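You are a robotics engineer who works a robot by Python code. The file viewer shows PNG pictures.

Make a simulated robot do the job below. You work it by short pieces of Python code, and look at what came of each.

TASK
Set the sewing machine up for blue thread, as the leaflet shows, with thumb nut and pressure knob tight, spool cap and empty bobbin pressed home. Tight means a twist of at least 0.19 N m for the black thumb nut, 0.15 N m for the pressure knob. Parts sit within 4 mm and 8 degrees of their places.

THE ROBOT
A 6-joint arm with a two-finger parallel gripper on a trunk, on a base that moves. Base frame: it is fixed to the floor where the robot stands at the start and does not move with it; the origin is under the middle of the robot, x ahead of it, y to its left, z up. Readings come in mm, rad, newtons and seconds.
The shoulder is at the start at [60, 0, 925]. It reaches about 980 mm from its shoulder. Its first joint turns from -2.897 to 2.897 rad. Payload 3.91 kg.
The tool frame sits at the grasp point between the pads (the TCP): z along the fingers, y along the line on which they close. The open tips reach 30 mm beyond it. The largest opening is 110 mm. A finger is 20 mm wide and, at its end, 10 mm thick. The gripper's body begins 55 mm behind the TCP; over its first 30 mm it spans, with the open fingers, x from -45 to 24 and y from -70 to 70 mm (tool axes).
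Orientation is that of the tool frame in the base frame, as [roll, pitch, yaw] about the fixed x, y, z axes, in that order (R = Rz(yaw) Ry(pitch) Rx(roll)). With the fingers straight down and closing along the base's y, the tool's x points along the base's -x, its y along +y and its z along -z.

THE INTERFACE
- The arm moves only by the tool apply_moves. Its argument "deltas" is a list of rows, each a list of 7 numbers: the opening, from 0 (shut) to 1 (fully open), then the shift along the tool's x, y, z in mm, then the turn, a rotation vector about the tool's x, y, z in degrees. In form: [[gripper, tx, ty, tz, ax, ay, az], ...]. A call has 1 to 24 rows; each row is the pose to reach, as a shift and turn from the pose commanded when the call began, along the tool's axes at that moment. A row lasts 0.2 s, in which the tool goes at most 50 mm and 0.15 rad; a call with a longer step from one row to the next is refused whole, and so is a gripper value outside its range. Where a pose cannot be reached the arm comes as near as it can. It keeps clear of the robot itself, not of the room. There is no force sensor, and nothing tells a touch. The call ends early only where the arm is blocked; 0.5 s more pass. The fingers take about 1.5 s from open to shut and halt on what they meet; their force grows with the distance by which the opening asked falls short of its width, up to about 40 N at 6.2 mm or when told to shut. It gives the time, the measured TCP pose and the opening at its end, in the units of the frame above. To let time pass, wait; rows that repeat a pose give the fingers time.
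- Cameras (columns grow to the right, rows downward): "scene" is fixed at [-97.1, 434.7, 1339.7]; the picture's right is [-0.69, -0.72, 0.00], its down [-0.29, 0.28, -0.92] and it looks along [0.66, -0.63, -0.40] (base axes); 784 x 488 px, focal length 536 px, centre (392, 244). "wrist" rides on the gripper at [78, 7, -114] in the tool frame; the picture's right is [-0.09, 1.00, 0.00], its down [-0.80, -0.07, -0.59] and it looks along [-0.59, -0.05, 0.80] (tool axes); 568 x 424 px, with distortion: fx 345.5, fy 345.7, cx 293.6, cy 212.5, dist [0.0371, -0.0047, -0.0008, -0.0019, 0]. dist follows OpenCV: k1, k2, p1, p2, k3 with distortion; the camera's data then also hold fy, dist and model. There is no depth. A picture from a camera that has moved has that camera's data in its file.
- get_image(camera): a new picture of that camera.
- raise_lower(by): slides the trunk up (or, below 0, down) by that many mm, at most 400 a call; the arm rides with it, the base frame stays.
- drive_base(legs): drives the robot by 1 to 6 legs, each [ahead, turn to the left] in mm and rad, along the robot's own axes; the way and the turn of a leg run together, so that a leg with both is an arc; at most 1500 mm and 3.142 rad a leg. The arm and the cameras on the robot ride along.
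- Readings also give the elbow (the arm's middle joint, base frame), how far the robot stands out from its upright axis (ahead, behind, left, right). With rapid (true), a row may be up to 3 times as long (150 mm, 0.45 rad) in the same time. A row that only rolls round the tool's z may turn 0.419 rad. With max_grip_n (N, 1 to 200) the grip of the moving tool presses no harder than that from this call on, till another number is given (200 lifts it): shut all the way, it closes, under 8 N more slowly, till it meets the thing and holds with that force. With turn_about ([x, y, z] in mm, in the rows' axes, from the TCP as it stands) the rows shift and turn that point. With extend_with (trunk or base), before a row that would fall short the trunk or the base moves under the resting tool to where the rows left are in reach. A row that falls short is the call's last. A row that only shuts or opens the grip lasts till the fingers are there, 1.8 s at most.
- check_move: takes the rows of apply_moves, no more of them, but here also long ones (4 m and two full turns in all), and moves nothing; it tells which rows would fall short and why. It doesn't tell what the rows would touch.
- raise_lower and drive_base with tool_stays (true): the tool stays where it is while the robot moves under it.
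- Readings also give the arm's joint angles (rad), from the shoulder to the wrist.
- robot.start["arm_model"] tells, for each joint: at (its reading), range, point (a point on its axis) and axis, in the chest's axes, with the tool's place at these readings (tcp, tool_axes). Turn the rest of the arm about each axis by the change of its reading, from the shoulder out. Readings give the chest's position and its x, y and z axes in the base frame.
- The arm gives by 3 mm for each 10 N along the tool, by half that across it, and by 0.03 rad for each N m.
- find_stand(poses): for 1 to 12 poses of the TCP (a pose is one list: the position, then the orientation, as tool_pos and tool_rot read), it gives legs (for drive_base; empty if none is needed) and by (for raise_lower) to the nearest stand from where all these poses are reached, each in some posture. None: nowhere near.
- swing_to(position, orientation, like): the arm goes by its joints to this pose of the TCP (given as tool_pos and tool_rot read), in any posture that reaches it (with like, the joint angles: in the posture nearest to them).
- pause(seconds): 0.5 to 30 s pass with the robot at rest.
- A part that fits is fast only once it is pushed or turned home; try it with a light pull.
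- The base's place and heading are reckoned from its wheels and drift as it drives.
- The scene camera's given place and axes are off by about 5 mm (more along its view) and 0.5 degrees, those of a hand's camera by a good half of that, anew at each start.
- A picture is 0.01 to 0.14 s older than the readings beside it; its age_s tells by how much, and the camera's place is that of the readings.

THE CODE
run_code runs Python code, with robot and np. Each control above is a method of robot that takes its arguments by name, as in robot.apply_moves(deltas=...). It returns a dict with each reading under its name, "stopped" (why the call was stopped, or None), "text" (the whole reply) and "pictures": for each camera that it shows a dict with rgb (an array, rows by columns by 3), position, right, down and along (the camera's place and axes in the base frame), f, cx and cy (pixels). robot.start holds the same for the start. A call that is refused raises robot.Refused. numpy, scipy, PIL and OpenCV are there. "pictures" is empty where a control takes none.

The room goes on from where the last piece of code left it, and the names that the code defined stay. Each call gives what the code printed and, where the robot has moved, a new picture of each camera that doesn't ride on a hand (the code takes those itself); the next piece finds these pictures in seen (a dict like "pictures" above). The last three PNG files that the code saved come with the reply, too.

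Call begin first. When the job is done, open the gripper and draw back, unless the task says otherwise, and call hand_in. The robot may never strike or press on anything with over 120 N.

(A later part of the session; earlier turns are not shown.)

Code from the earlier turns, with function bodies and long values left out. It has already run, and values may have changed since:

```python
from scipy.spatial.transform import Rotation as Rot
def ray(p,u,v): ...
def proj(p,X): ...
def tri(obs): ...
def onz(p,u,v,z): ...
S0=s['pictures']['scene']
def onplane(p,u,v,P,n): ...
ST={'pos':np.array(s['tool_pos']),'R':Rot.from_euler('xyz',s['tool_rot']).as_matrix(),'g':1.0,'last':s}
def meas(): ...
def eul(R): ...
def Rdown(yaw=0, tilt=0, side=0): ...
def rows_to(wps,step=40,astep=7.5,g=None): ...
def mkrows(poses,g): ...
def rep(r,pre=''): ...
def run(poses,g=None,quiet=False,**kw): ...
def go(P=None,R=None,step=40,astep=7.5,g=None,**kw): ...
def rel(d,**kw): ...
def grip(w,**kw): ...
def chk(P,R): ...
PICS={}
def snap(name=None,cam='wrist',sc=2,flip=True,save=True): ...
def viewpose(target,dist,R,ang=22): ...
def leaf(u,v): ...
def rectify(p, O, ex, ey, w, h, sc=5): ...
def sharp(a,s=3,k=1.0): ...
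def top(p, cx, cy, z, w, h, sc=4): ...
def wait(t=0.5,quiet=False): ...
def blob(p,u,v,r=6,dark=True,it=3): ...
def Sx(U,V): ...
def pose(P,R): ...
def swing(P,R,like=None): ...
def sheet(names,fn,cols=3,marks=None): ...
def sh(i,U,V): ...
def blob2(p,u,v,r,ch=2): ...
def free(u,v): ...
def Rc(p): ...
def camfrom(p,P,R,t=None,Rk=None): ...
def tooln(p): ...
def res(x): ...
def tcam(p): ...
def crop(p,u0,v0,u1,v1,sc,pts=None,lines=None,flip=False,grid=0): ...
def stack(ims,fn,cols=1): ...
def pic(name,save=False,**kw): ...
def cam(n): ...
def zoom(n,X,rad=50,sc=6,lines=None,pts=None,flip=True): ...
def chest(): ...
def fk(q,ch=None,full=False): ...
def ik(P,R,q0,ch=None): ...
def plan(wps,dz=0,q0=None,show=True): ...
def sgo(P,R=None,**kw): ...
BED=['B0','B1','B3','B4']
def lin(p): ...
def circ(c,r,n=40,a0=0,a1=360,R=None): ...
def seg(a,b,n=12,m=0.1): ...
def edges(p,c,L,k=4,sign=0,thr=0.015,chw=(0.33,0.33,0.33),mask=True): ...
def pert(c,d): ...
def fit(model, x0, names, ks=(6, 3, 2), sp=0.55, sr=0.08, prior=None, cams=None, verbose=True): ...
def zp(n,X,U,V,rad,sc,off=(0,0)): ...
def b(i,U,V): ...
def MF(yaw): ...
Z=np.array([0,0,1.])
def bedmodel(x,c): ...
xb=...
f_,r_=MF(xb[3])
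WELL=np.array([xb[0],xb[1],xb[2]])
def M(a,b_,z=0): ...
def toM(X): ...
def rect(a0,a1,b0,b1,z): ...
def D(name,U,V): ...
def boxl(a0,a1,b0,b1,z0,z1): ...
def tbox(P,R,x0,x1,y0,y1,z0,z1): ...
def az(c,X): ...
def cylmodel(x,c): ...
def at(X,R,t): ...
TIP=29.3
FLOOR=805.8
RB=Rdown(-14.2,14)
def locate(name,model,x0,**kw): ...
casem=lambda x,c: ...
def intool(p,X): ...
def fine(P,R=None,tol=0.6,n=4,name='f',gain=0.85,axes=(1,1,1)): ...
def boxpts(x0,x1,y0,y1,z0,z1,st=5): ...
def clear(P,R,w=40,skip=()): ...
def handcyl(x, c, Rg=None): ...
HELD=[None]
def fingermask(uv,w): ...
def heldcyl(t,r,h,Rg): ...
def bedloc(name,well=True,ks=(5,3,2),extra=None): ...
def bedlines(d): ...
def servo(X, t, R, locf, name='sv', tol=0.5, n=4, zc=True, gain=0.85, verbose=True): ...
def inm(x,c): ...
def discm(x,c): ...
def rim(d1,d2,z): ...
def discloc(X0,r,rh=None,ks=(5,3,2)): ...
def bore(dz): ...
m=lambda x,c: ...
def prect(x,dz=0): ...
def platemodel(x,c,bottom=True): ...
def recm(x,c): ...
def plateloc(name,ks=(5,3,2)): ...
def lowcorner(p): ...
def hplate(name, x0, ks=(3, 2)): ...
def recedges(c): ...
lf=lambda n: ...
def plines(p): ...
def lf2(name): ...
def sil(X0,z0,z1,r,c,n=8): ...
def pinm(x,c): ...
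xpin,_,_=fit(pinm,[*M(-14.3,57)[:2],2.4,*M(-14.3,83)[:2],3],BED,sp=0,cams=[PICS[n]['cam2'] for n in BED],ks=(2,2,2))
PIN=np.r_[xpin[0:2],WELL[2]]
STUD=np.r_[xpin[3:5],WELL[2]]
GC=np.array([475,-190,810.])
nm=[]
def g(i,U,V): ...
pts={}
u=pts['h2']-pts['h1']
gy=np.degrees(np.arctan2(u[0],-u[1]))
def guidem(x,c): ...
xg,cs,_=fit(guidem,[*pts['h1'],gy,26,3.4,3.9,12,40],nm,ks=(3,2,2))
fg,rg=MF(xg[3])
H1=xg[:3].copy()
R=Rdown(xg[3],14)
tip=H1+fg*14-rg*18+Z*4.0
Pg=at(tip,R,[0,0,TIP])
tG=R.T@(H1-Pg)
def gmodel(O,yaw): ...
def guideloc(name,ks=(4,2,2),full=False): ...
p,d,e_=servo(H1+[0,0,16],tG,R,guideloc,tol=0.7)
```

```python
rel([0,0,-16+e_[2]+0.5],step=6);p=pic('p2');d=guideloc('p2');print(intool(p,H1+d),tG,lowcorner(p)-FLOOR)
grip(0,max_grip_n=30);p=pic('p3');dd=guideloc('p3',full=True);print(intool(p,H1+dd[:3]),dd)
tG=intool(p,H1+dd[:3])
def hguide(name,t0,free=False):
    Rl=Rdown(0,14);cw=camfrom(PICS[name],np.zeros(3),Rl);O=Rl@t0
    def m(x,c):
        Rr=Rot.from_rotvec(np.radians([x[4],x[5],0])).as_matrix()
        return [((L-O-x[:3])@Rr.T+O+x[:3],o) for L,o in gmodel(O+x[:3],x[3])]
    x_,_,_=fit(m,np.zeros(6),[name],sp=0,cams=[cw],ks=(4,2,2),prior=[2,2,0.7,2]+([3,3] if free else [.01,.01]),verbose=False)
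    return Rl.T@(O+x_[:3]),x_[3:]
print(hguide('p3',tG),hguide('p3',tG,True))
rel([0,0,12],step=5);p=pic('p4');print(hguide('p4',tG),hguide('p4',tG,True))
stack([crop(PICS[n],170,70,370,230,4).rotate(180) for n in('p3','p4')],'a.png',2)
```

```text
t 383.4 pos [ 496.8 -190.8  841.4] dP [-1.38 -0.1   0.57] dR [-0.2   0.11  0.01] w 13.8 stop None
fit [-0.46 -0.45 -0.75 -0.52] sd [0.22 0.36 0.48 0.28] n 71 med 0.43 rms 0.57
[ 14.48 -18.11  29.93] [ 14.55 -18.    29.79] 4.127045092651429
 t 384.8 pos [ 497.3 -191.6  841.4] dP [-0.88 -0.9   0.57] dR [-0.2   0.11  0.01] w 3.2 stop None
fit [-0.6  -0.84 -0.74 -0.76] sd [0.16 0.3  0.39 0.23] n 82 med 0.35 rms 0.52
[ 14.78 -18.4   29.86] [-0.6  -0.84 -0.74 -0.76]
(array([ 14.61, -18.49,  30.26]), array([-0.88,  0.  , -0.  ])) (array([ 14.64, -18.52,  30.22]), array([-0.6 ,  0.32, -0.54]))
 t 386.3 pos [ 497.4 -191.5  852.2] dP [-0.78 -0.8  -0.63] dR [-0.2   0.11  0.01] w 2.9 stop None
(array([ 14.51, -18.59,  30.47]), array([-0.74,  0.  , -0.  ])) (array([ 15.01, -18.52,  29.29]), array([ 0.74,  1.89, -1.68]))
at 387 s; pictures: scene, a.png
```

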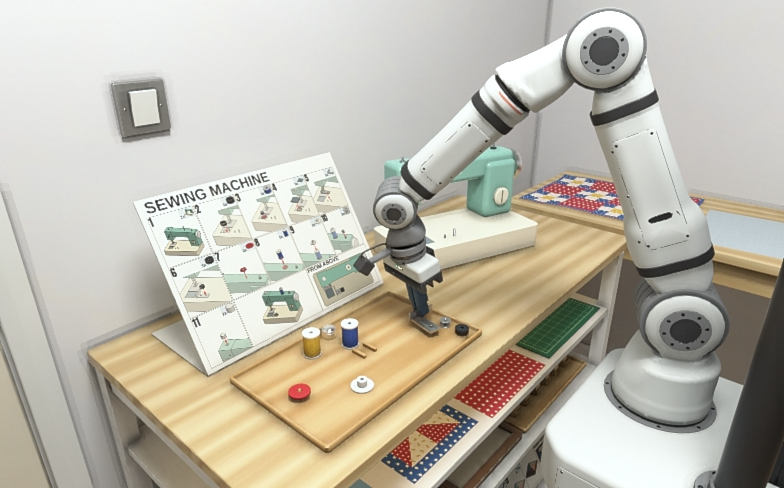

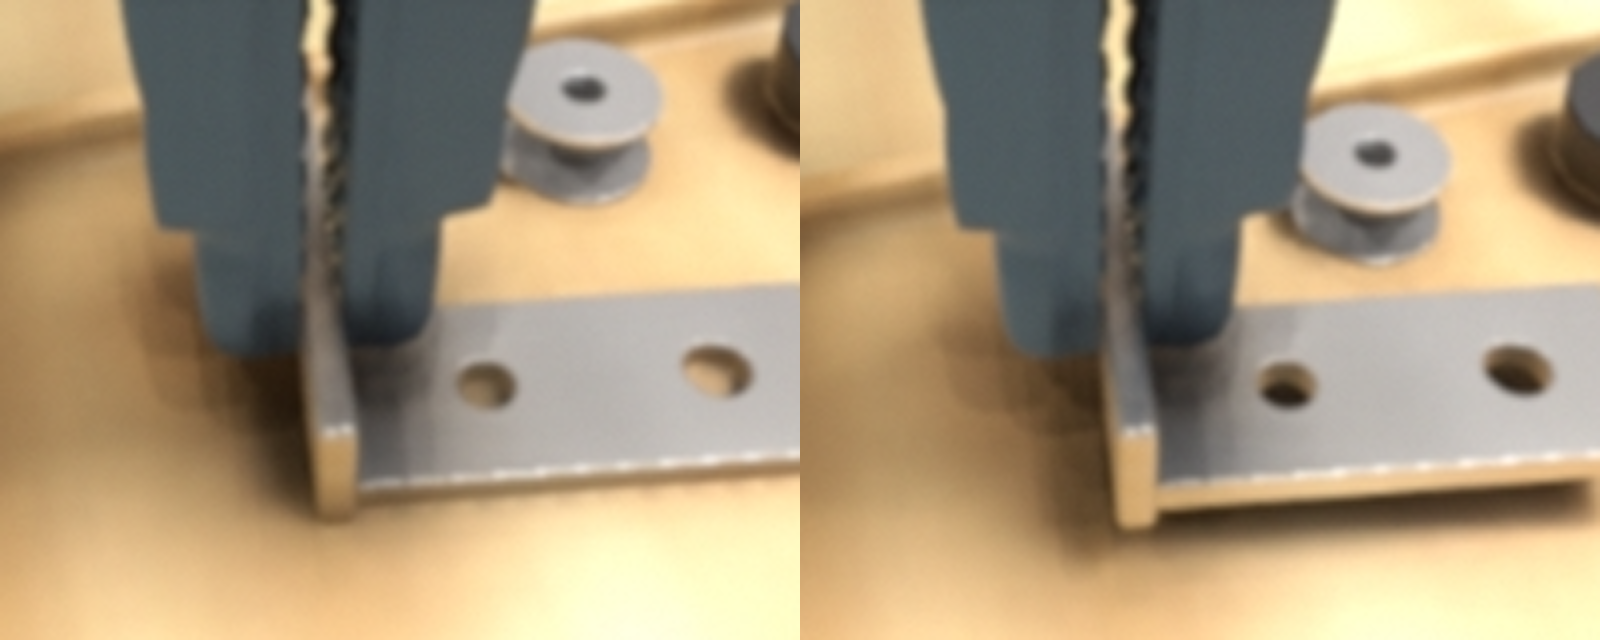

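```python
tG=np.array([14.65,-18.4,30.05])
rel([0,0,80]);sgo([540,-330,945],Rdown(-30,14),step=30);sgo(at(PIN-f_*50+Z*50,RB,tG),RB,step=30)
sgo(at(PIN+Z*36,RB,tG),step=15)
Rl=Rdown(0,14)
HELD[0]=np.array([tG+Rl.T@np.array([a,-b_,z]) for a,b_ in((-13,-20),(-13,40),(12,40),(40,-20),(40,-15)) for z in(0,-3)])
def bedm2(c,pins=True):
    o=[(seg(M(xb[6],s_*xb[8]),M(xb[7],s_*xb[8]),24,0.05),{}) for s_ in(-1,1)]
    o+=[(seg(M(-23.6,-25.65),M(23.5,-25.65),20,0.05),{}),(seg(M(-23.6,25.8),M(23.5,25.8),20,0.05),{}),(seg(M(-23.6,-25.5),M(-23.6,25.5),20,0.05),{})]
    if pins:o+=pinm(xpin,c)
    return o
def lf3(name,ks=(4,2,2),pins=True):
    x_,_,_=fit(lambda x,c:[(L+x,o) for L,o in bedm2(c,pins)],[-0.4,0.4,0.2],[name],sp=0,ks=ks,prior=[1.2,1.2,0.5]);return x_
p=pic('w1');d=lf3('w1');print(hguide('w1',tG))
def pinl(d): return [circ(PIN+d,2.5),circ(STUD+d,3.1),circ(STUD+d+Z*18,3.1)]
def glines(p,t): P,R_=p['tool'];R2=R_@Rl.T;return [(L@R2.T)+P+R_@t for L,o in gmodel(np.zeros(3),0)[:2]]
zoom('w1',PIN-r_*15+Z*10,120,4,lines=bedlines(d)[1:]+pinl(d)+glines(p,tG)).save('a.png')
```

```text
t 387.7 pos [ 496.7 -191.1  931.8] dP [-1.48 -0.4  -1.03] dR [-0.2   0.11  0.01] w 2.9 stop None
 t 389.9 pos [ 538.6 -327.9  944.1] dP [-1.4  2.1 -0.9] dR [-0.13 -0.3  -0.16] w 2.9 stop None
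 t 391.1 pos [ 617.  -405.1  941.8] dP [ 1.09 -0.69  0.53] dR [-0.05 -0.09  0.18] w 2.9 stop None
 t 392.3 pos [ 665.2 -418.6  927.9] dP [ 0.83 -1.9   0.63] dR [-0.01  0.08 -0.11] w 2.9 stop None
fit [-0.18  0.34 -0.28] sd [0.11 0.04 0.18] n 96 med 0.13 rms 0.27
(array([ 14.65, -18.4 ,  30.05]), array([0., 0., 0.]))
at 393 s; pictures: scene, a.png
```

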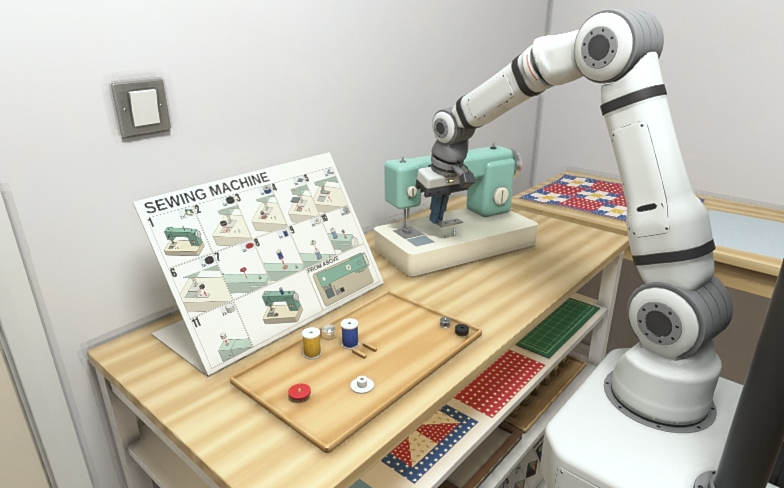

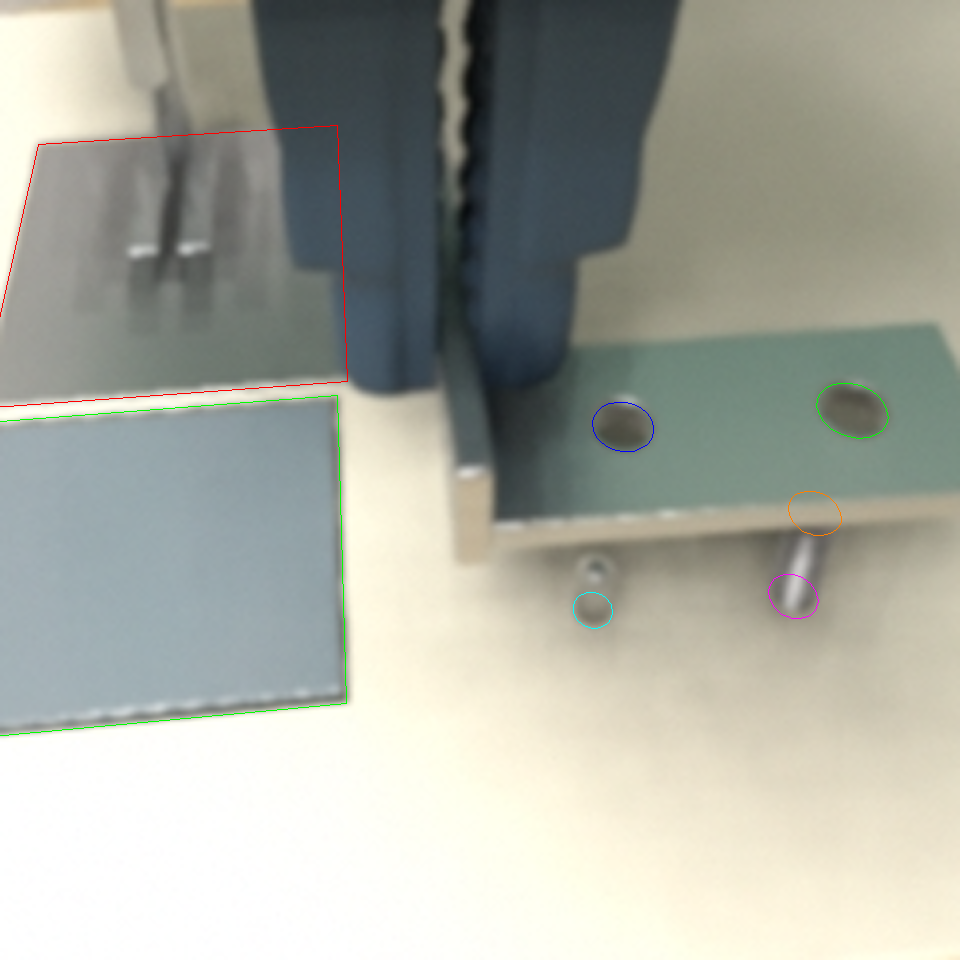

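```python
tG2=tG+Rl.T@np.array([0,-26,0])
PIN=M(-14.0,57.15);STUD=M(-14.05,83.15)
sgo(ST['pos']+[0,0,-12],step=6)
p,d,e_=servo(STUD+Z*24,tG2,RB,lf3,tol=0.35,n=5,gain=0.7)
rel([0,0,-4.5],step=2.5);p=pic('w2');d=lf3('w2');print(STUD+Z*19.5+d-(p['tool'][0]+p['tool'][1]@tG2),ST['pos']-p['tool'][0])
crop(p,150,60,370,220,5,lines=[proj(p['cam'],L) for L in pinl(d)+glines(p,tG)]).rotate(180).save('a.png')
```

```text
t 393.6 pos [ 664.1 -416.5  915. ] dP [-0.27  0.2  -0.27] dR [-0.03  0.03  0.01] w 2.9 stop None
fit [-1.01 -0.15  0.05] sd [0.14 0.05 0.21] n 78 med 0.09 rms 0.12
  err [-1.07  0.1   0.71]
fit [-0.87 -0.94 -0.77] sd [0.16 0.05 0.24] n 78 med 0.06 rms 0.09
  err [ 0.02 -0.08 -0.85]
fit [-1.26 -0.3  -0.21] sd [0.16 0.05 0.23] n 77 med 0.08 rms 0.1
  err [0.09 0.78 0.18]
fit [-1.19 -0.33 -0.23] sd [0.16 0.05 0.23] n 77 med 0.08 rms 0.1
  err [0.15 0.74 0.16]
fit [0.32 0.46 0.58] sd [0.15 0.05 0.23] n 78 med 0.08 rms 0.12
  err [-0.05 -0.71 -0.44]
fit [-0.12  0.17  0.  ] sd [0.15 0.05 0.22] n 77 med 0.08 rms 0.11
  err [0.24 0.02 0.31]
 t 399.5 pos [ 663.8 -416.   910.1] dP [ 0.02  0.12 -0.5 ] dR [-0.03 -0.27  0.19] w 2.9 stop None
fit [-0.19  0.57 -0.16] sd [0.16 0.05 0.23] n 76 med 0.1 rms 0.17
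[-0.43  0.28  0.09] [-0.43  0.07  0.06]
at 400 s; pictures: scene, a.png
```

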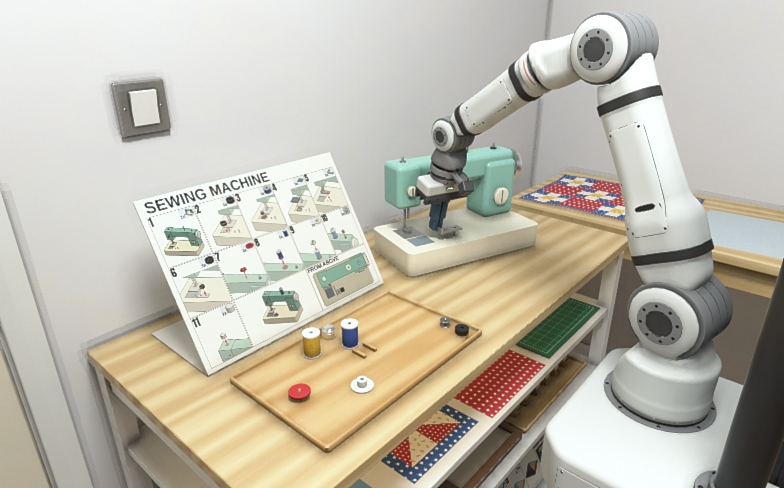

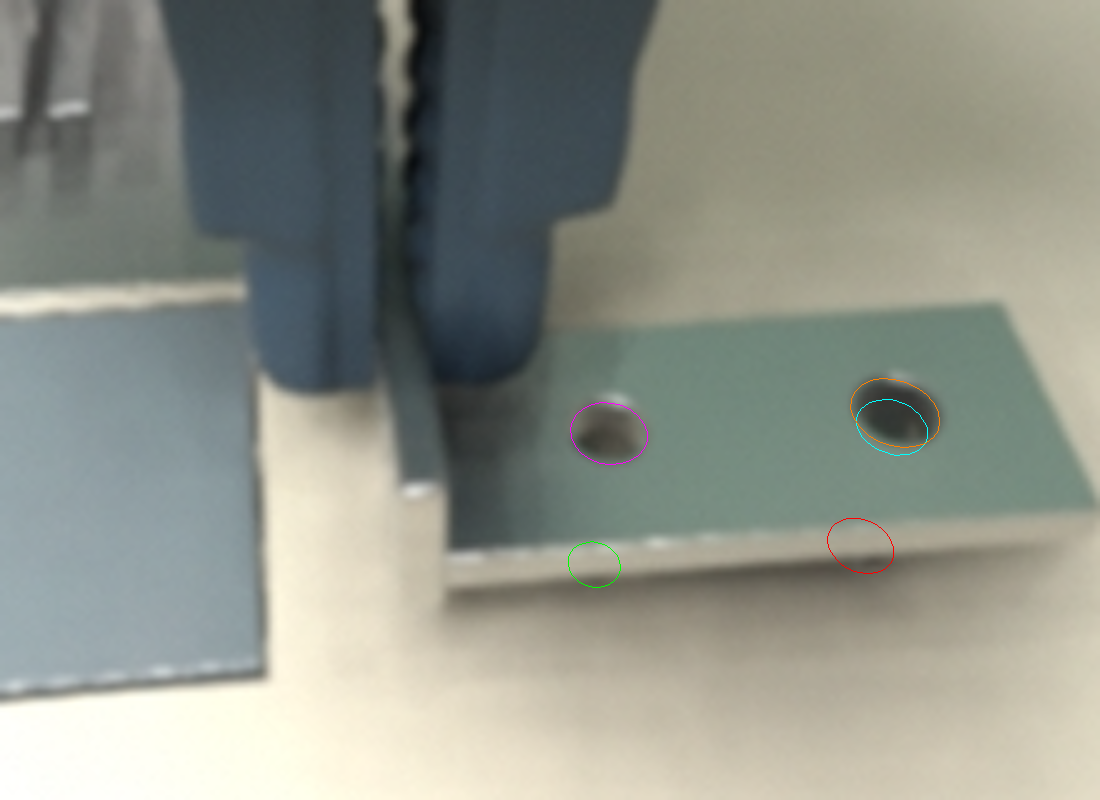

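```python
ims=[]
for z in (15.5,11,7,3.6):
    e_=STUD+Z*z+d-(p['tool'][0]+p['tool'][1]@tG2)
    rel(e_*[0.5,0.5,1],step=2.5,quiet=True);p=pic('w3');d=lf3('w3');e_=STUD+Z*z+d-(p['tool'][0]+p['tool'][1]@tG2);print(z,e_,ST['pos']-p['tool'][0])
    ims.append(crop(p,170,90,320,190,5,lines=[proj(p['cam'],L) for L in glines(p,tG)]).rotate(180))
    if e_[2]<-1.6:break
stack(ims,'a.png',2)
```

```text
fit [-0.65  0.94  0.71] sd [0.16 0.05 0.22] n 75 med 0.13 rms 0.14
15.5 [-0.55  0.89  0.59] [-0.39  0.48 -0.23]
fit [0.24 0.54 0.45] sd [0.16 0.05 0.22] n 73 med 0.09 rms 0.14
11 [-0.64 -0.04 -0.47] [-1.52  0.37 -0.47]
fit [ 0.17  0.26 -0.03] sd [0.17 0.06 0.22] n 72 med 0.06 rms 0.1
7 [-0.71 -0.35  0.36] [-1.89  0.3   0.43]
fit [-0.08  0.1   0.16] sd [0.17 0.05 0.21] n 71 med 0.06 rms 0.11
3.6 [-0.78 -0.33 -0.88] [-1.89  0.25 -0.67]
at 405 s; pictures: scene, a.png
```

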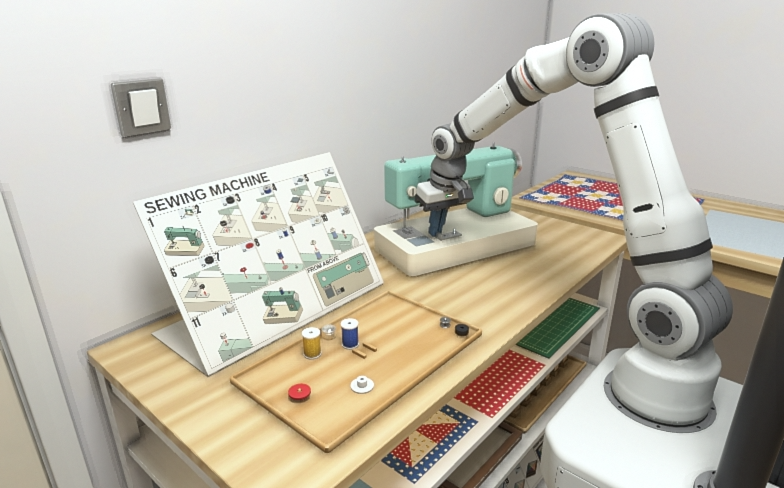

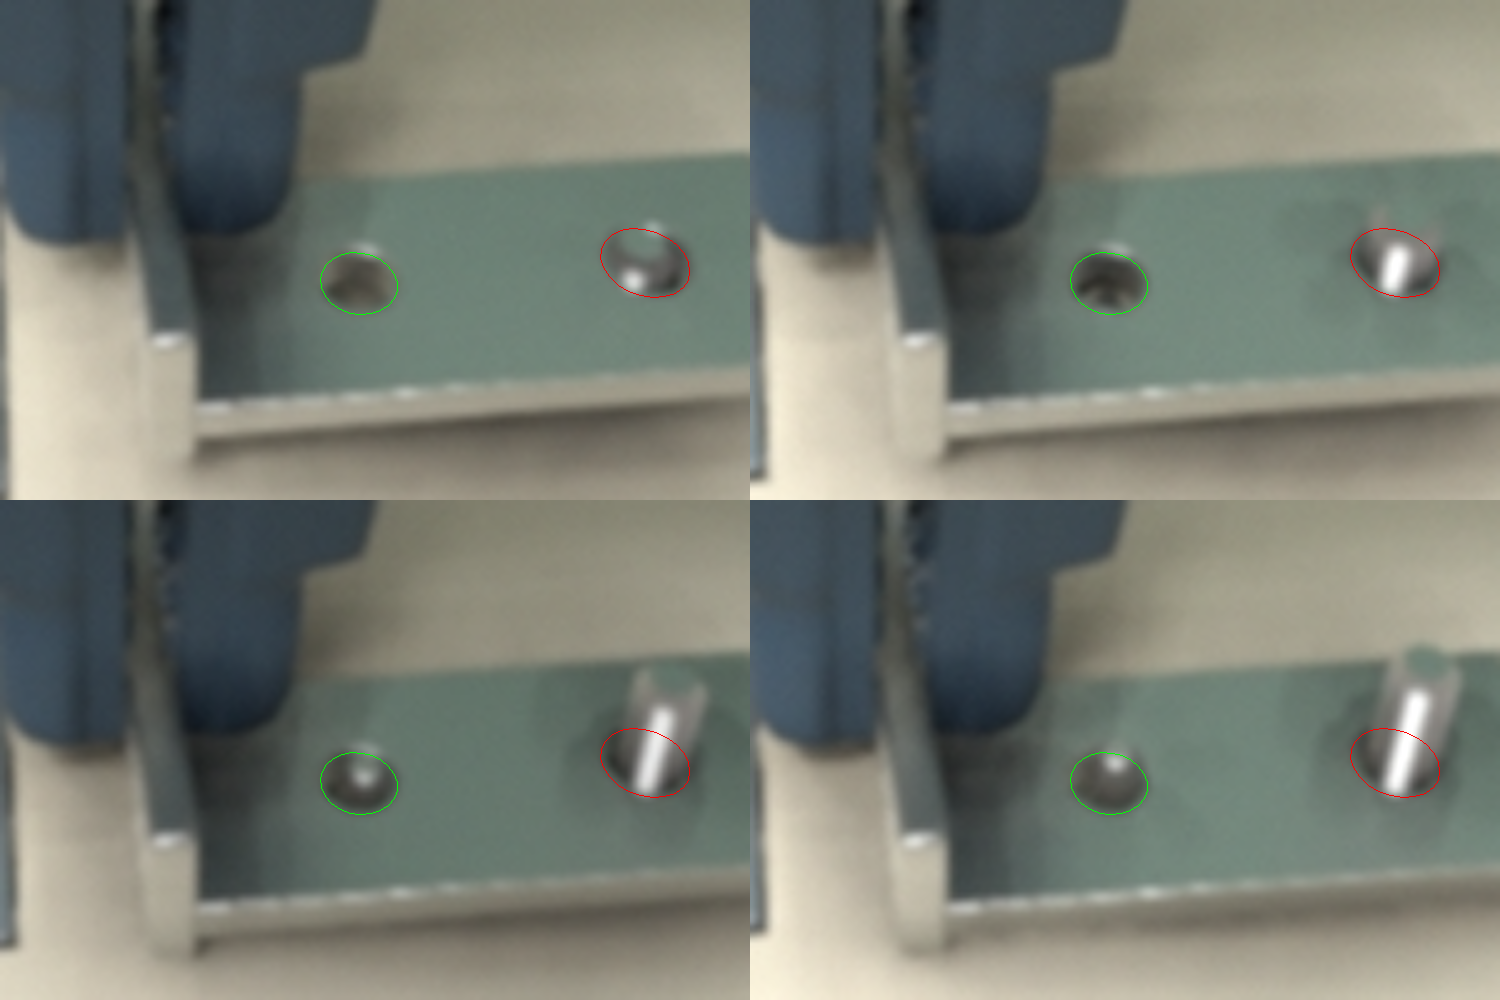

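```python
rel([1.0,0,-1.8]);p=pic('w3');d=lf3('w3');print(STUD+Z*3+d-(p['tool'][0]+p['tool'][1]@tG2),ST['pos']-p['tool'][0])
grip(9);HELD[0]=None;rel([0,0,16],step=6);sgo(ST['pos']-f_*35+Z*25,step=15);grip(110,max_grip_n=40)
R=Rdown(-14,30);sgo(viewpose(M(-10,55,0),215,R,ang=17),R);print(clear(ST['pos'],R,110));p=pic('w5')
zoom('w5',M(-5,55,0),100,5).save('a.png')
```

```text
t 405.3 pos [ 664.2 -416.   894.6] dP [ 0.59 -0.27  1.13] dR [-0.22 -0.28  0.09] w 2.9 stop None
fit [-0.61  0.22  0.37] sd [0.18 0.06 0.23] n 68 med 0.09 rms 0.13
[-0.85 -0.27  0.62] [-0.64  0.23 -0.51]
 t 406.7 pos [ 663.9 -416.2  894.3] dP [ 0.29 -0.47  0.83] dR [0.12 0.11 0.15] w 10.3 stop None
 t 407.6 pos [ 664.3 -416.3  908.9] dP [ 0.69 -0.57 -0.57] dR [0.12 0.11 0.15] w 10.3 stop None
 t 408.6 pos [ 627.7 -408.4  934.1] dP [-1.98 -1.27 -0.37] dR [ 0.09 -0.    0.15] w 10.3 stop None
 t 410.2 pos [ 626.9 -406.8  933.4] dP [-2.78  0.33 -1.07] dR [-0.18 -0.11  0.26] w 109.8 stop None
 t 411.3 pos [ 625.  -424.1  945.7] dP [-0.61  0.15  0.23] dR [0.09 0.25 0.06] w 109.8 stop None
(59.3, 'fing', 'dial')
at 412 s; pictures: scene, a.png
```

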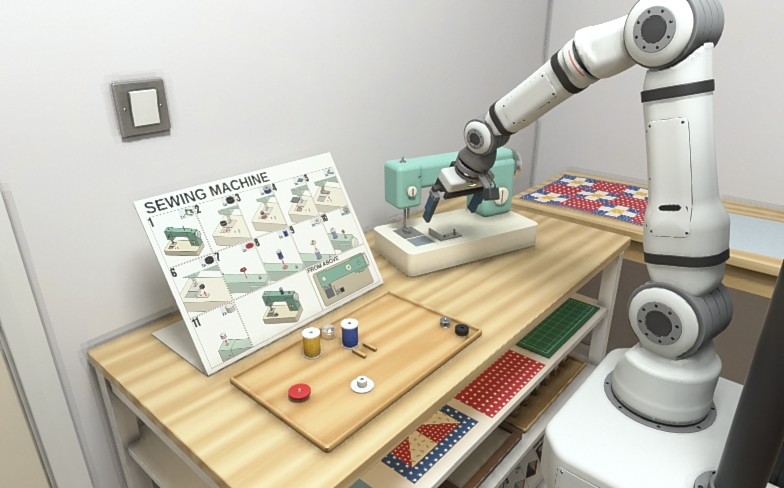

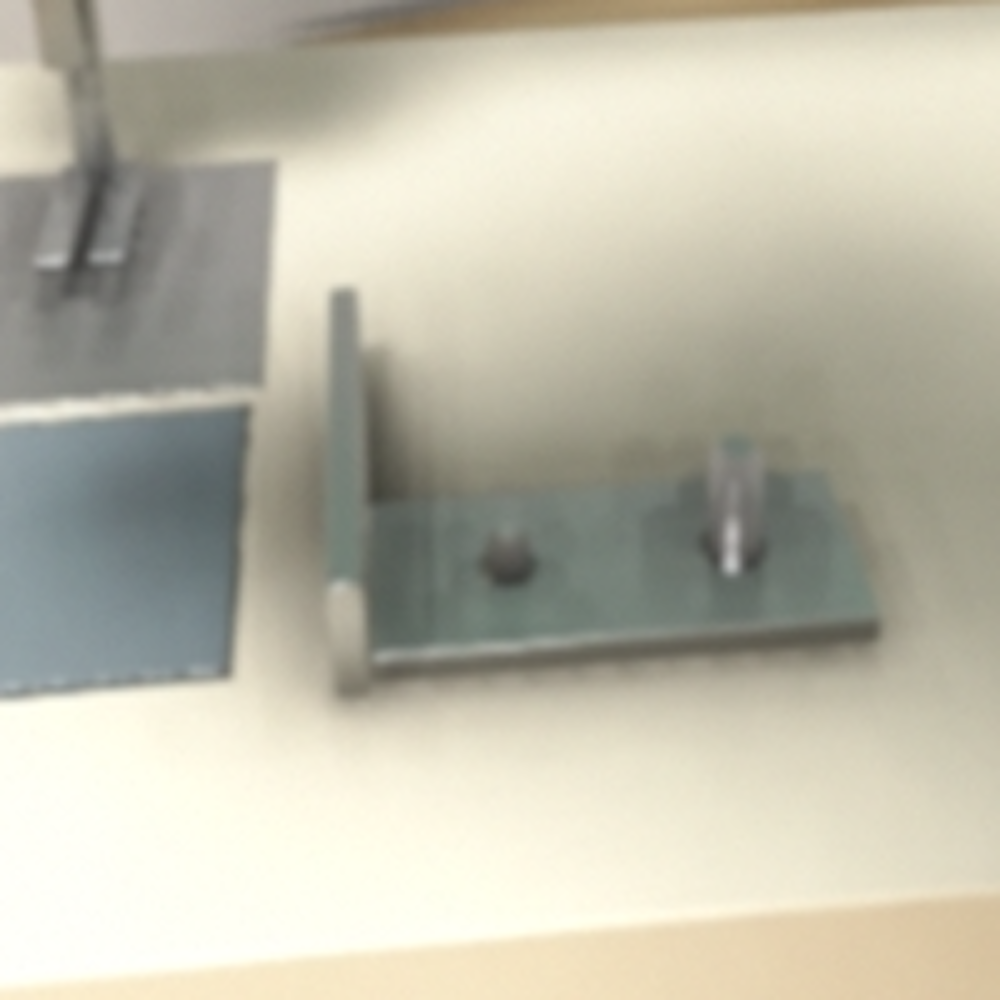

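```python
sgo([540,-330,960],Rdown(-14,10))
NC=np.array([415,-218,816.]);nm=[]
for i,(yw,tl,d_) in enumerate([(5,0,215),(-45,15,220),(-95,22,220),(-125,25,225),(50,5,220),(95,10,225)]):
    R=Rdown(yw,tl);P=viewpose(NC,d_,R,ang=18)
    if i==0:sgo([P[0],P[1],950],R)
    sgo(P,R,quiet=True);n='N%d'%i;pic(n);nm.append(n);print(P,ST['last']['joint angles'])
stack([zoom(n,NC,50,6) for n in nm],'b.png',3)
```

```text
t 413.0 pos [ 539.9 -330.6  963. ] dP [-0.1 -0.6  3. ] dR [ 0.07 -0.1  -0.17] w 109.8 stop None
 t 414.4 pos [ 427.5 -218.7  949.5] dP [ 0.93 -1.16 -0.5 ] dR [-0.27  0.03  0.25] w 109.8 stop None
[ 426.57 -217.54  906.48] [-0.332, -0.003, 0.0, 2.288, -0.002, 0.859, 0.347]
[ 404.13 -207.7   910.58] [-0.55, -0.066, 0.0, 2.361, -0.347, 0.843, 1.667]
[ 416.9  -191.68  908.05] [-0.579, 0.129, 0.0, 2.169, -0.302, 1.136, 2.508]
[ 434.63 -189.53  910.2 ] [-0.487, 0.232, 0.0, 2.035, -0.166, 1.288, 2.847]
[ 416.39 -216.97  911.74] [-0.321, -0.08, 0.0, 2.349, 0.054, 0.792, -0.485]
[ 416.04 -226.96  915.94] [-0.211, -0.077, 0.0, 2.34, 0.23, 0.852, -1.492]
at 431 s; pictures: scene, b.png
```

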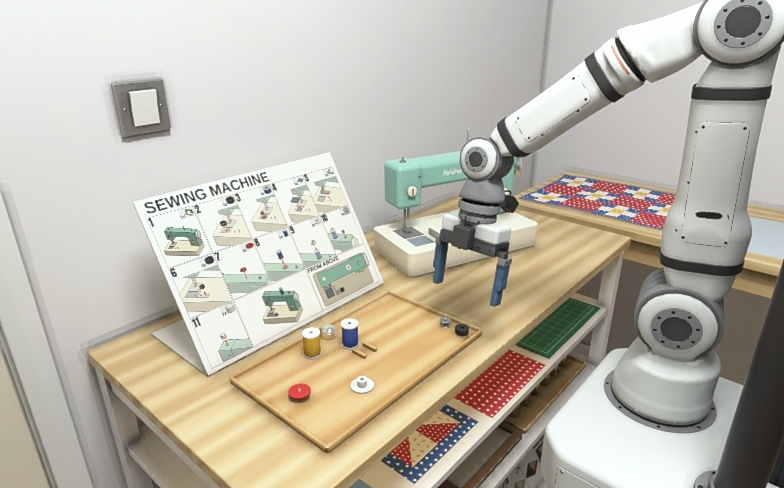

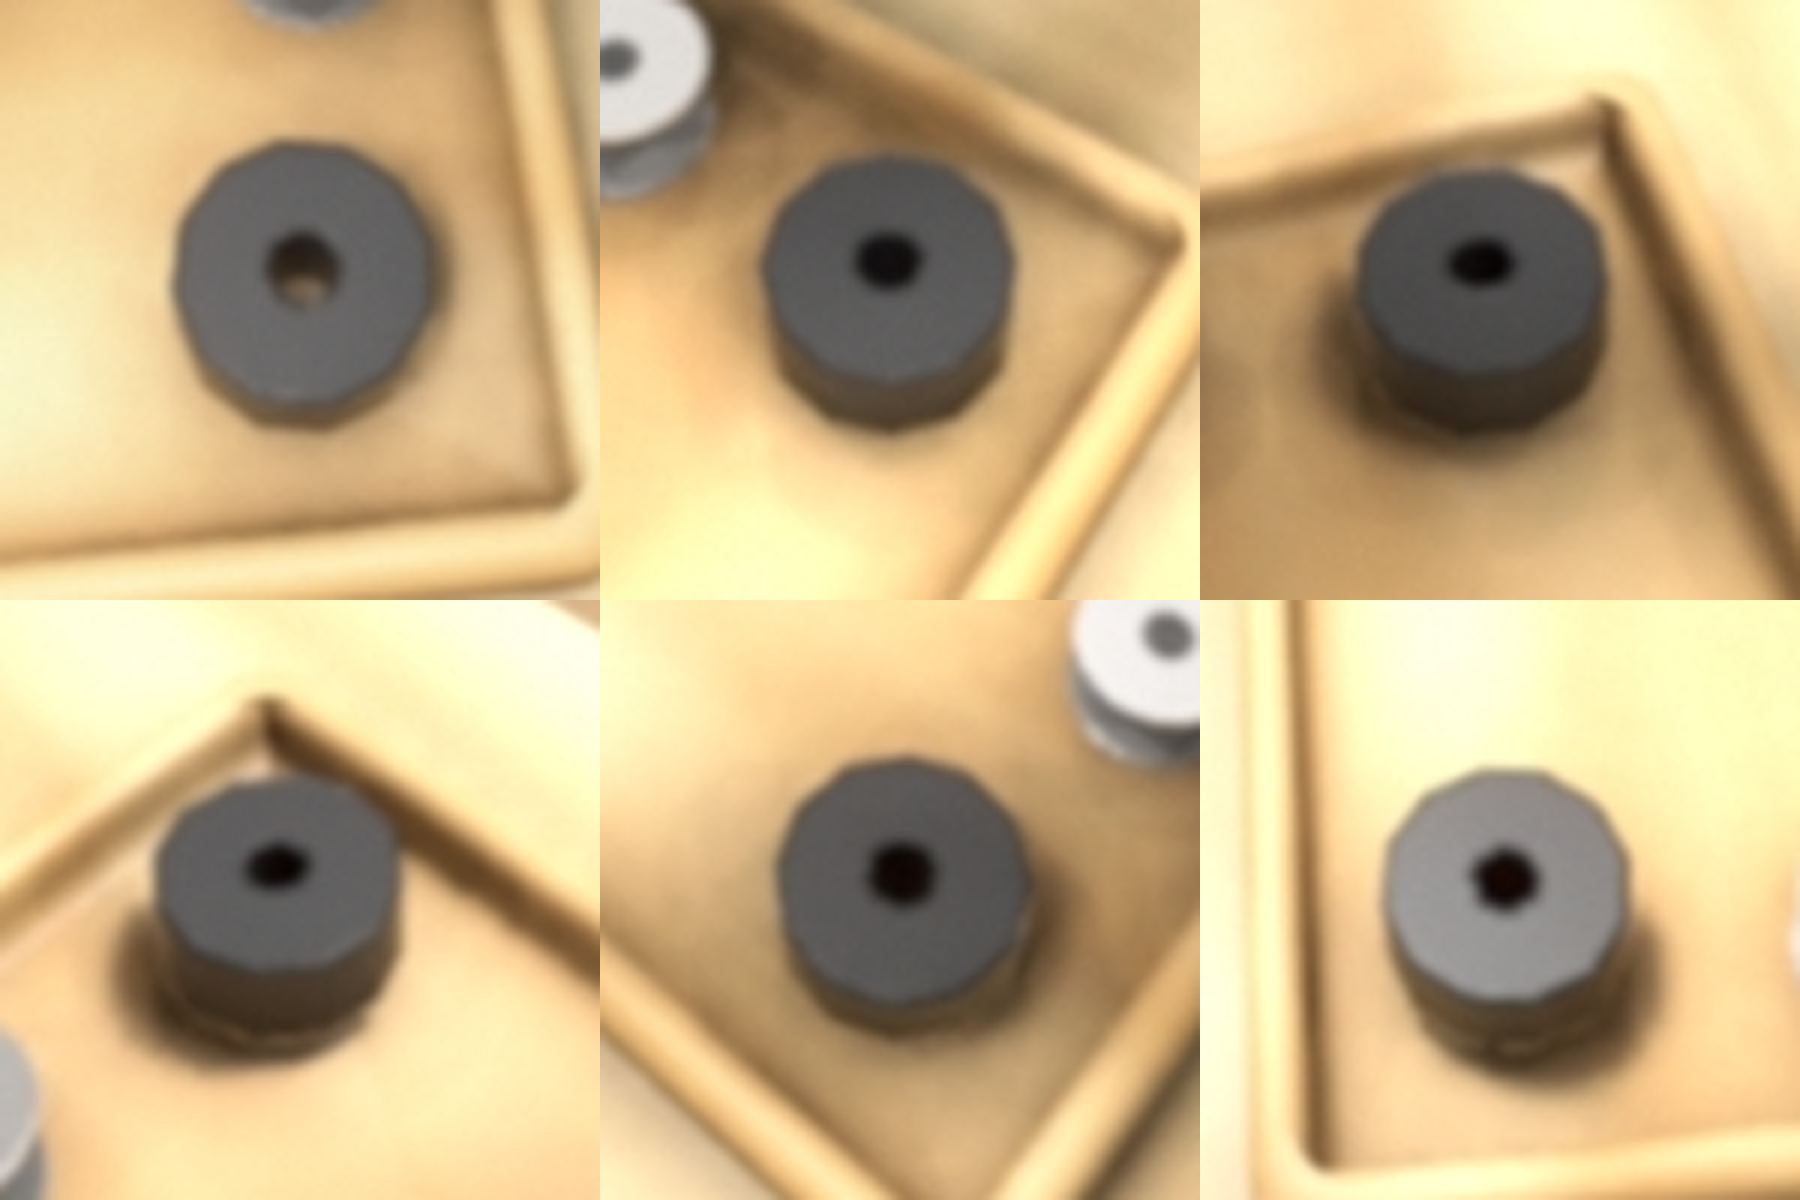

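```python
def gN(i,U,V): return zp('N%d'%i,NC,U,V,50,6,(600*(i%3),600*(i//3)))
X,e_=tri([gN(0,303,270),gN(1,888,262),gN(2,1481,263),gN(3,277,866),gN(4,902,875),gN(5,1505,880)]);print(X,e_)
def poly(c,r,ph,a0=0,a1=360,n=60,N=12):
    a=np.linspace(a0,a1,n);d=(a-ph+180/N)%(360/N)-180/N;rr=r/np.cos(np.radians(d));a=np.radians(a)
    return np.array(c,float)+np.stack([rr*np.cos(a),rr*np.sin(a),0*a],1)
def nutm(x,c):
    cx,cy,zt,r,rh,zb,ph=x;a=az(c,X)
    return [(poly([cx,cy,zt],r,ph,a+100,a+260,50),{}),(poly([cx,cy,zt],r,ph,a-70,a+70,40),{'chw':(0,0,1),'thr':0.002,'k':2}),(circ([cx,cy,zt],rh,20),{'thr':0.002,'k':2}),(poly([cx,cy,zb],r,ph,a-55,a+55,30),{'thr':0.004})]
best=None
for ph in (0,10,20):
    xn,cs,_=fit(nutm,[*X,12.5,3.7,X[2]-10,ph],nm,ks=(3,2))
stack([zoom(c,NC,50,6,lines=[poly(xn[:3],xn[3],xn[6],n=361),circ(xn[:3],xn[4]),poly([*xn[:2],xn[5]],xn[3],xn[6],n=361),circ([*xn[:2],FLOOR],xn[3])]) for c in cs],'b.png',3)
crop(S0,430,305,490,345,16).save('a.png')
```

```text
[ 416.12 -218.57  820.22] [0.3, 0.3, 0.3, 0.8, 0.6, 0.4]
fit [ 415.97 -218.53  820.91   12.24    3.45  810.34   -3.39] sd [0.31 0.3  0.65 0.04 0.04 0.69 0.47] n 739 med 0.22 rms 0.49
fit [ 415.96 -218.54  820.89   12.24    3.45  810.33   -3.39] sd [0.31 0.3  0.65 0.04 0.04 0.69 0.47] n 737 med 0.21 rms 0.49
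fit [ 415.98 -218.53  820.91   12.24    3.45  810.28   25.83] sd [0.31 0.3  0.64 0.04 0.04 0.68 0.47] n 739 med 0.22 rms 0.5
at 431 s; pictures: b.png, a.png
```

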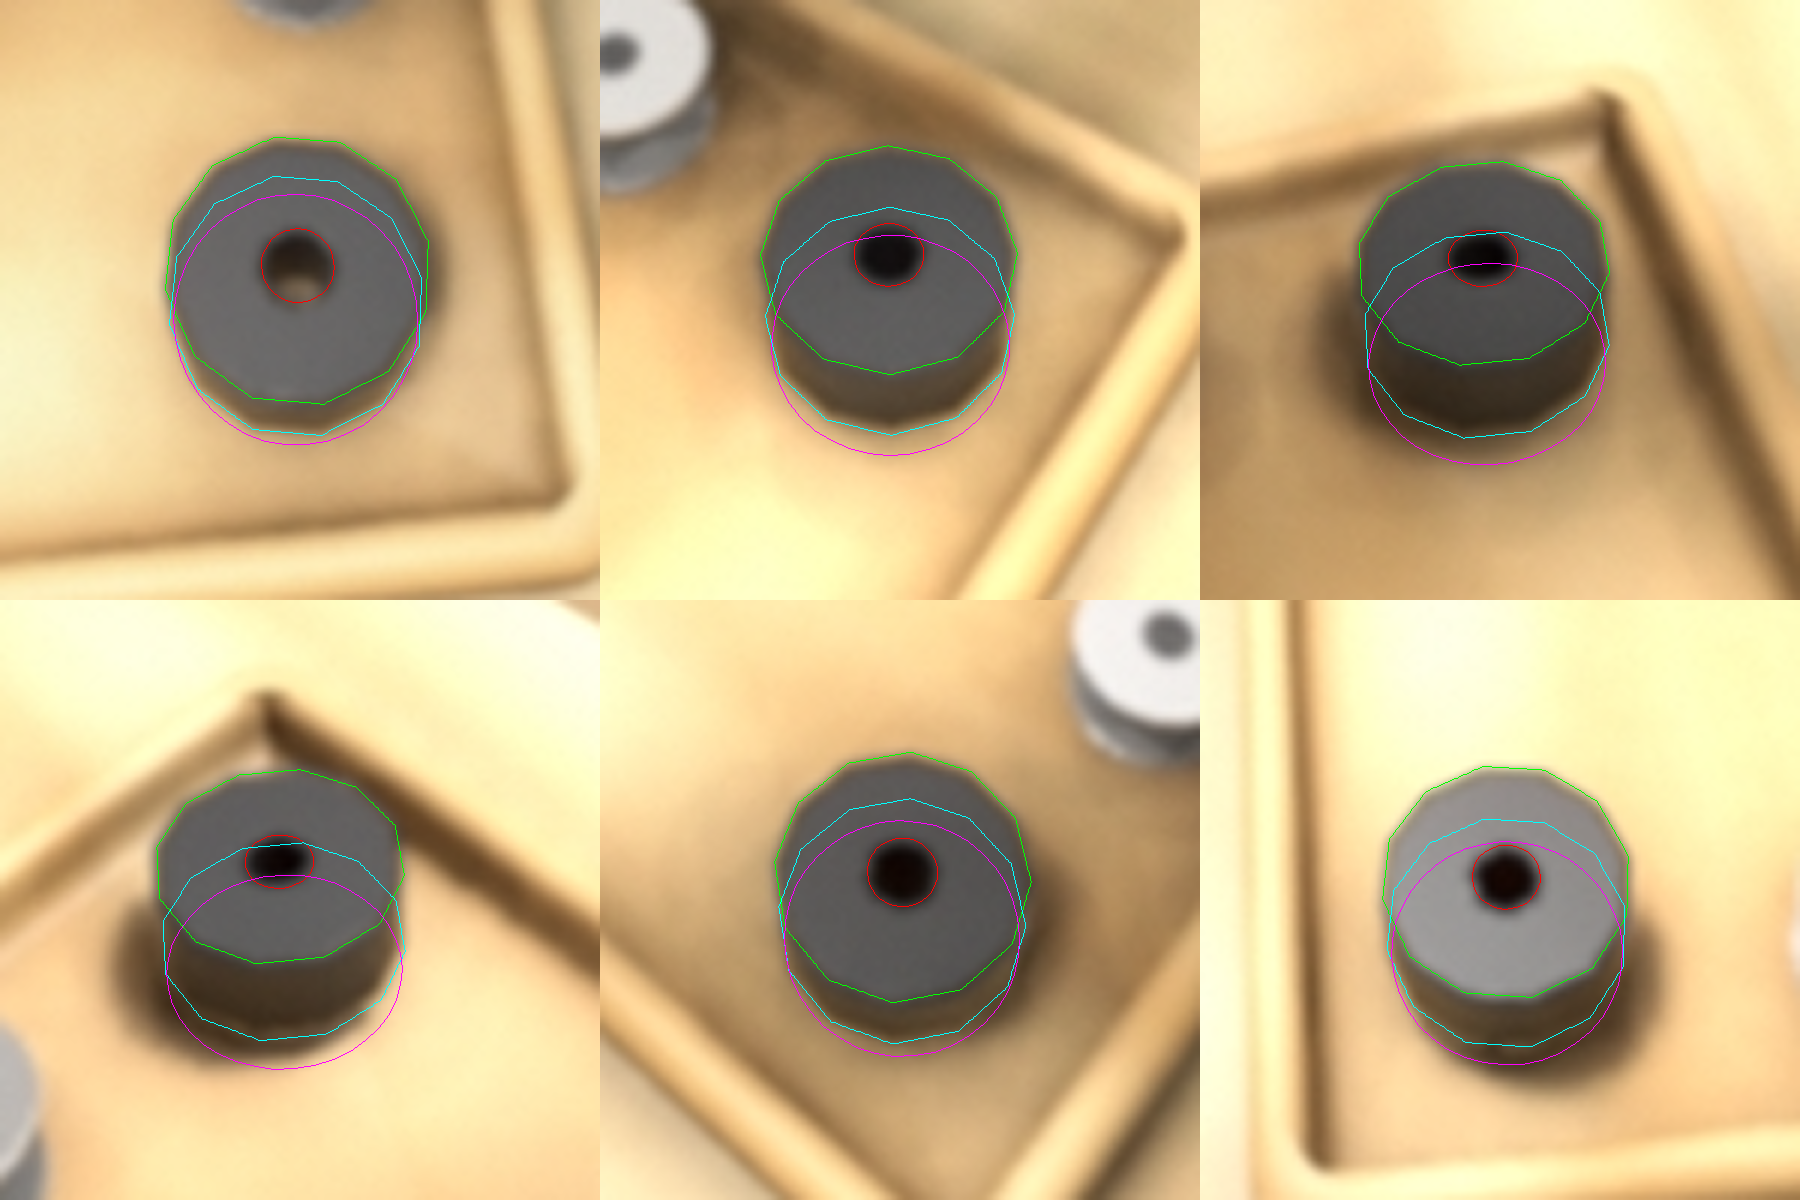

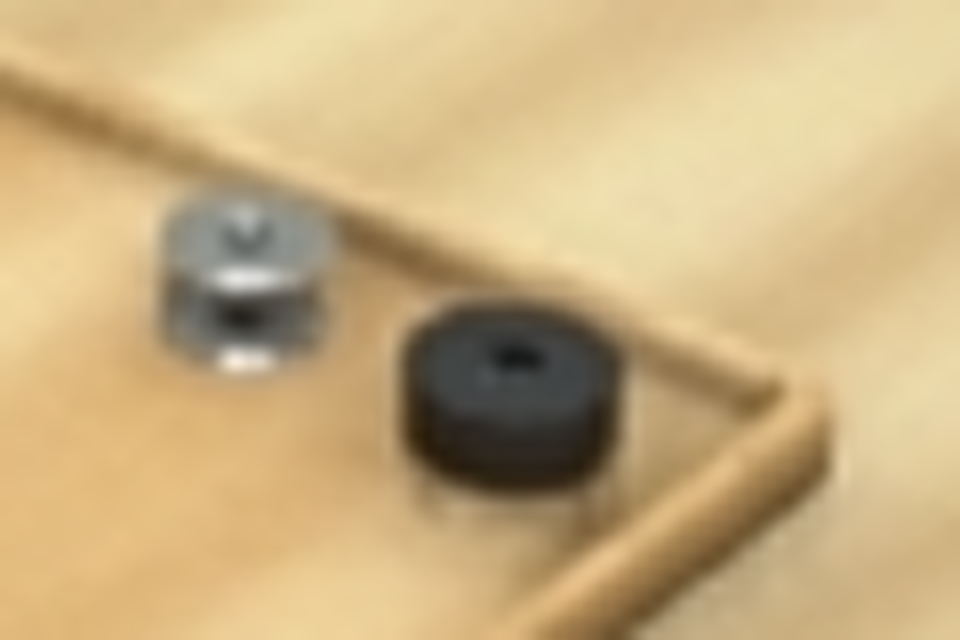

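```python
NUT=xn[:3].copy()
for tl in (0,8,14,20):
    out=[]
    for yw in range(-100,101,10):
        R=Rdown(-14.23+yw,tl);c_=clear(at(STUD+Z*16,R,[2,0,TIP-5]),R,32);out.append('%d:%.0f'%(yw,c_[0]))
    print(tl,' '.join(out))
R=Rdown(-14.23+70,14);q,e_=ik(at(STUD+Z*16,R,[2,0,24]),R,[0.2,0.3,0,2,0,0.8,-0.8]);print(q)
R=Rdown(-14.23-70,14);q,e_=ik(at(STUD+Z*16,R,[2,0,24]),R,[0.2,0.3,0,2,0,0.8,1.8]);print(q)
```

```text
0 -100:-0 -90:2 -80:-1 -70:-3 -60:-2 -50:-0 -40:3 -30:3 -20:5 -10:9 0:14 10:9 20:5 30:3 40:3 50:-0 60:-2 70:-3 80:-1 90:2 100:-0
8 -100:-3 -90:2 -80:1 -70:2 -60:4 -50:8 -40:13 -30:14 -20:17 -10:22 0:27 10:22 20:17 30:14 40:13 50:8 60:4 70:2 80:1 90:2 100:-3
14 -100:-6 -90:-1 -80:-1 -70:4 -60:9 -50:14 -40:16 -30:19 -20:26 -10:30 0:36 10:30 20:26 30:22 40:20 50:14 60:9 70:5 80:3 90:2 100:-6
20 -100:-6 -90:-1 -80:0 -70:5 -60:10 -50:15 -40:19 -30:27 -20:33 -10:40 0:44 10:40 20:34 30:30 40:27 50:20 60:14 70:8 80:4 90:3 100:-8
[ 0.38  0.4   0.    1.77  0.3   0.91 -1.43]
[ 0.19  0.42  0.    1.75 -0.3   0.95  1.56]
at 431 s; pictures: none, as the robot has not moved
```

```python
TN=12;R=Rdown(-3.6,TN);tN=np.array([2,0,TIP-4.8])
sgo(at(NUT+[0,0,50],R,tN),R);grip(33)
sgo(at(NUT+[0,0,12],R,tN),step=15)
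def nutmod(X0,ph,c,bottom=True):
    a=az(c,X0);o=[(poly(X0,xn[3],ph,a+100,a+260,50),{}),(poly(X0,xn[3],ph,a-70,a+70,40),{'chw':(0,0,1),'thr':0.002,'k':2}),(circ(X0,xn[4],20),{'thr':0.002,'k':3})]
    if bottom:o.append((poly(X0-Z*10.55,xn[3],ph,a-55,a+55,30),{'thr':0.004}))
    return o
def nutloc(name):
    x_,_,_=fit(lambda x,c:nutmod(NUT+x[:3],-3.6+x[3],c),[0,0,0,0],[name],sp=0,ks=(4,2,2),prior=[2,2,0.5,3]);return x_[:3]
p,d,e_=servo(NUT+[0,0,10],tN,R,nutloc,tol=0.6)
rel([0,0,-10+e_[2]],step=4);p=pic('p2');d=nutloc('p2');print(intool(p,NUT+d),lowcorner(p),ST['pos']-p['tool'][0])
zoom('p2',NUT,60,6,lines=[L for L,o in nutmod(NUT+d,-3.6,p['cam'])]).save('a.png')
```

```text
t 433.8 pos [ 413.5 -219.9  894.6] dP [ 0.65 -1.57 -0.69] dR [0.2  0.01 0.11] w 109.8 stop None
 t 435.1 pos [ 413.7 -219.7  894.3] dP [ 0.85 -1.37 -0.99] dR [0.1  0.19 0.03] w 32.9 stop None
 t 436.1 pos [ 413.6 -218.5  856.3] dP [ 0.75 -0.17 -0.99] dR [0.09 0.08 0.03] w 32.9 stop None
fit [ 1.28  0.5  -0.15  1.71] sd [0.28 0.07 0.4  1.29] n 98 med 0.4 rms 0.72
  err [-0.15  0.53 -1.65]
fit [ 0.48 -0.8  -1.72 -1.89] sd [0.39 0.07 0.56 1.18] n 101 med 0.36 rms 0.68
  err [ 0.68 -0.34 -1.63]
fit [ 1.54 -0.26 -3.49 -0.23] sd [0.35 0.07 0.5  1.09] n 112 med 0.35 rms 0.7
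  err [ 1.35 -0.   -1.52]
fit [ 1.67 -0.67 -1.94 -3.08] sd [0.36 0.07 0.5  1.19] n 107 med 0.43 rms 0.67
  err [-0.19 -0.23 -0.25]
 t 440.6 pos [ 415.2 -218.   845.1] dP [0.75 0.17 2.13] dR [0.04 0.08 0.02] w 32.9 stop None
fit [ 3.21  0.3  -3.56 -2.82] sd [0.36 0.07 0.48 1.15] n 94 med 0.34 rms 0.52
[ 1.64 -0.21 27.29] 813.6510646158459 [-0.74 -0.39 -1.42]
at 441 s; pictures: scene, a.png
```

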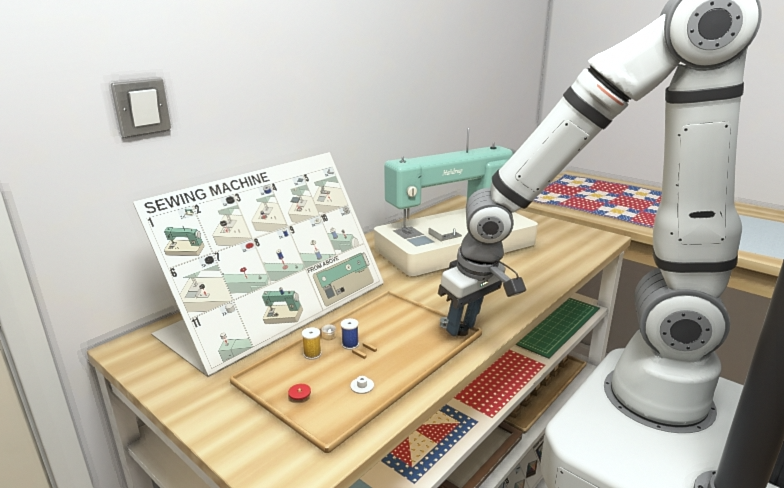

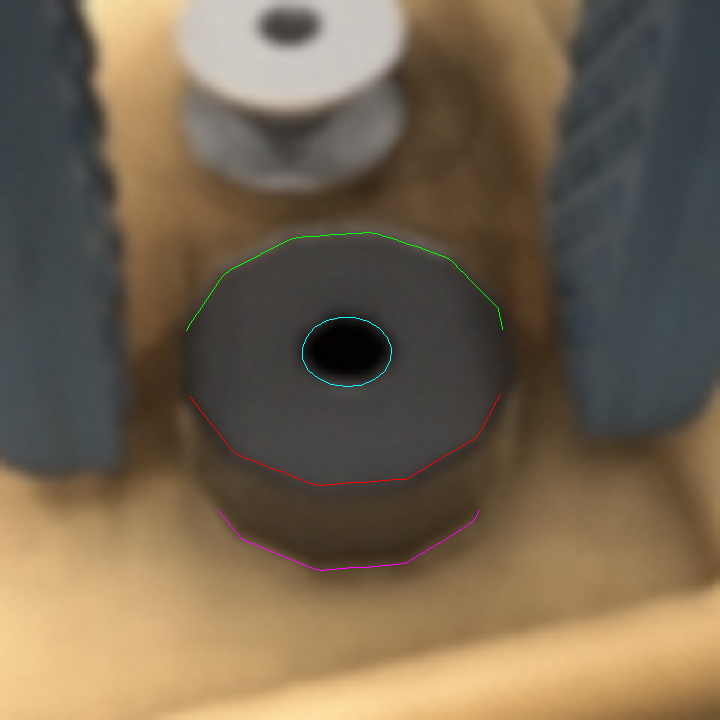

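```python
def nutloc(name):
    x_,_,_=fit(lambda x,c:nutmod(NUT+x[:3],-3.6+x[3],c),[0,0,0,0],[name],sp=0,ks=(4,2,2),prior=[2,2,0.05,3]);return x_[:3]
rel([-0.8,0,2.2]);p=pic('p2');d=nutloc('p2');print(intool(p,NUT+d),lowcorner(p),ST['pos']-p['tool'][0])
grip(0,max_grip_n=20);p=pic('p3');d=nutloc('p3');tN=intool(p,NUT+d);print(tN,lowcorner(p))
rel([0,0,10],step=4);rel([0,0,35]);p=pic('p4');sc_=snap('sc',cam='scene',save=False)
stack([crop(PICS[n],230,80,350,200,6).rotate(180) for n in('p3','p4')],'a.png',2)
crop(sc_,420,280,500,350,12).save('b.png')
```

```text
t 441.7 pos [ 412.7 -220.7  843.9] dP [-0.95 -2.53 -1.27] dR [0.09 0.08 0.15] w 32.9 stop None
fit [-1.15 -0.27 -0.04 -2.51] sd [0.07 0.06 0.07 1.26] n 102 med 0.5 rms 0.73
[ 3.21  0.74 23.32] 813.5947747883565 [0.48 1.31 0.81]
 t 443.1 pos [ 412.8 -220.6  843.8] dP [-0.85 -2.43 -1.37] dR [-0.02  0.2   0.06] w 24.1 stop None
fit [-1.15 -1.12 -0.03  0.47] sd [0.07 0.06 0.06 1.25] n 90 med 0.41 rms 0.59
[ 3.14 -0.06 23.23] 813.5269692918221
 t 444.6 pos [ 414.1 -218.8  856.9] dP [ 0.45 -0.63  1.73] dR [0.1  0.19 0.09] w 24.1 stop None
 t 445.3 pos [ 413.6 -217.8  889.9] dP [-0.05  0.37 -0.27] dR [-0.02  0.26  0.06] w 24.0 stop None
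at 446 s; pictures: scene, a.png, b.png
```

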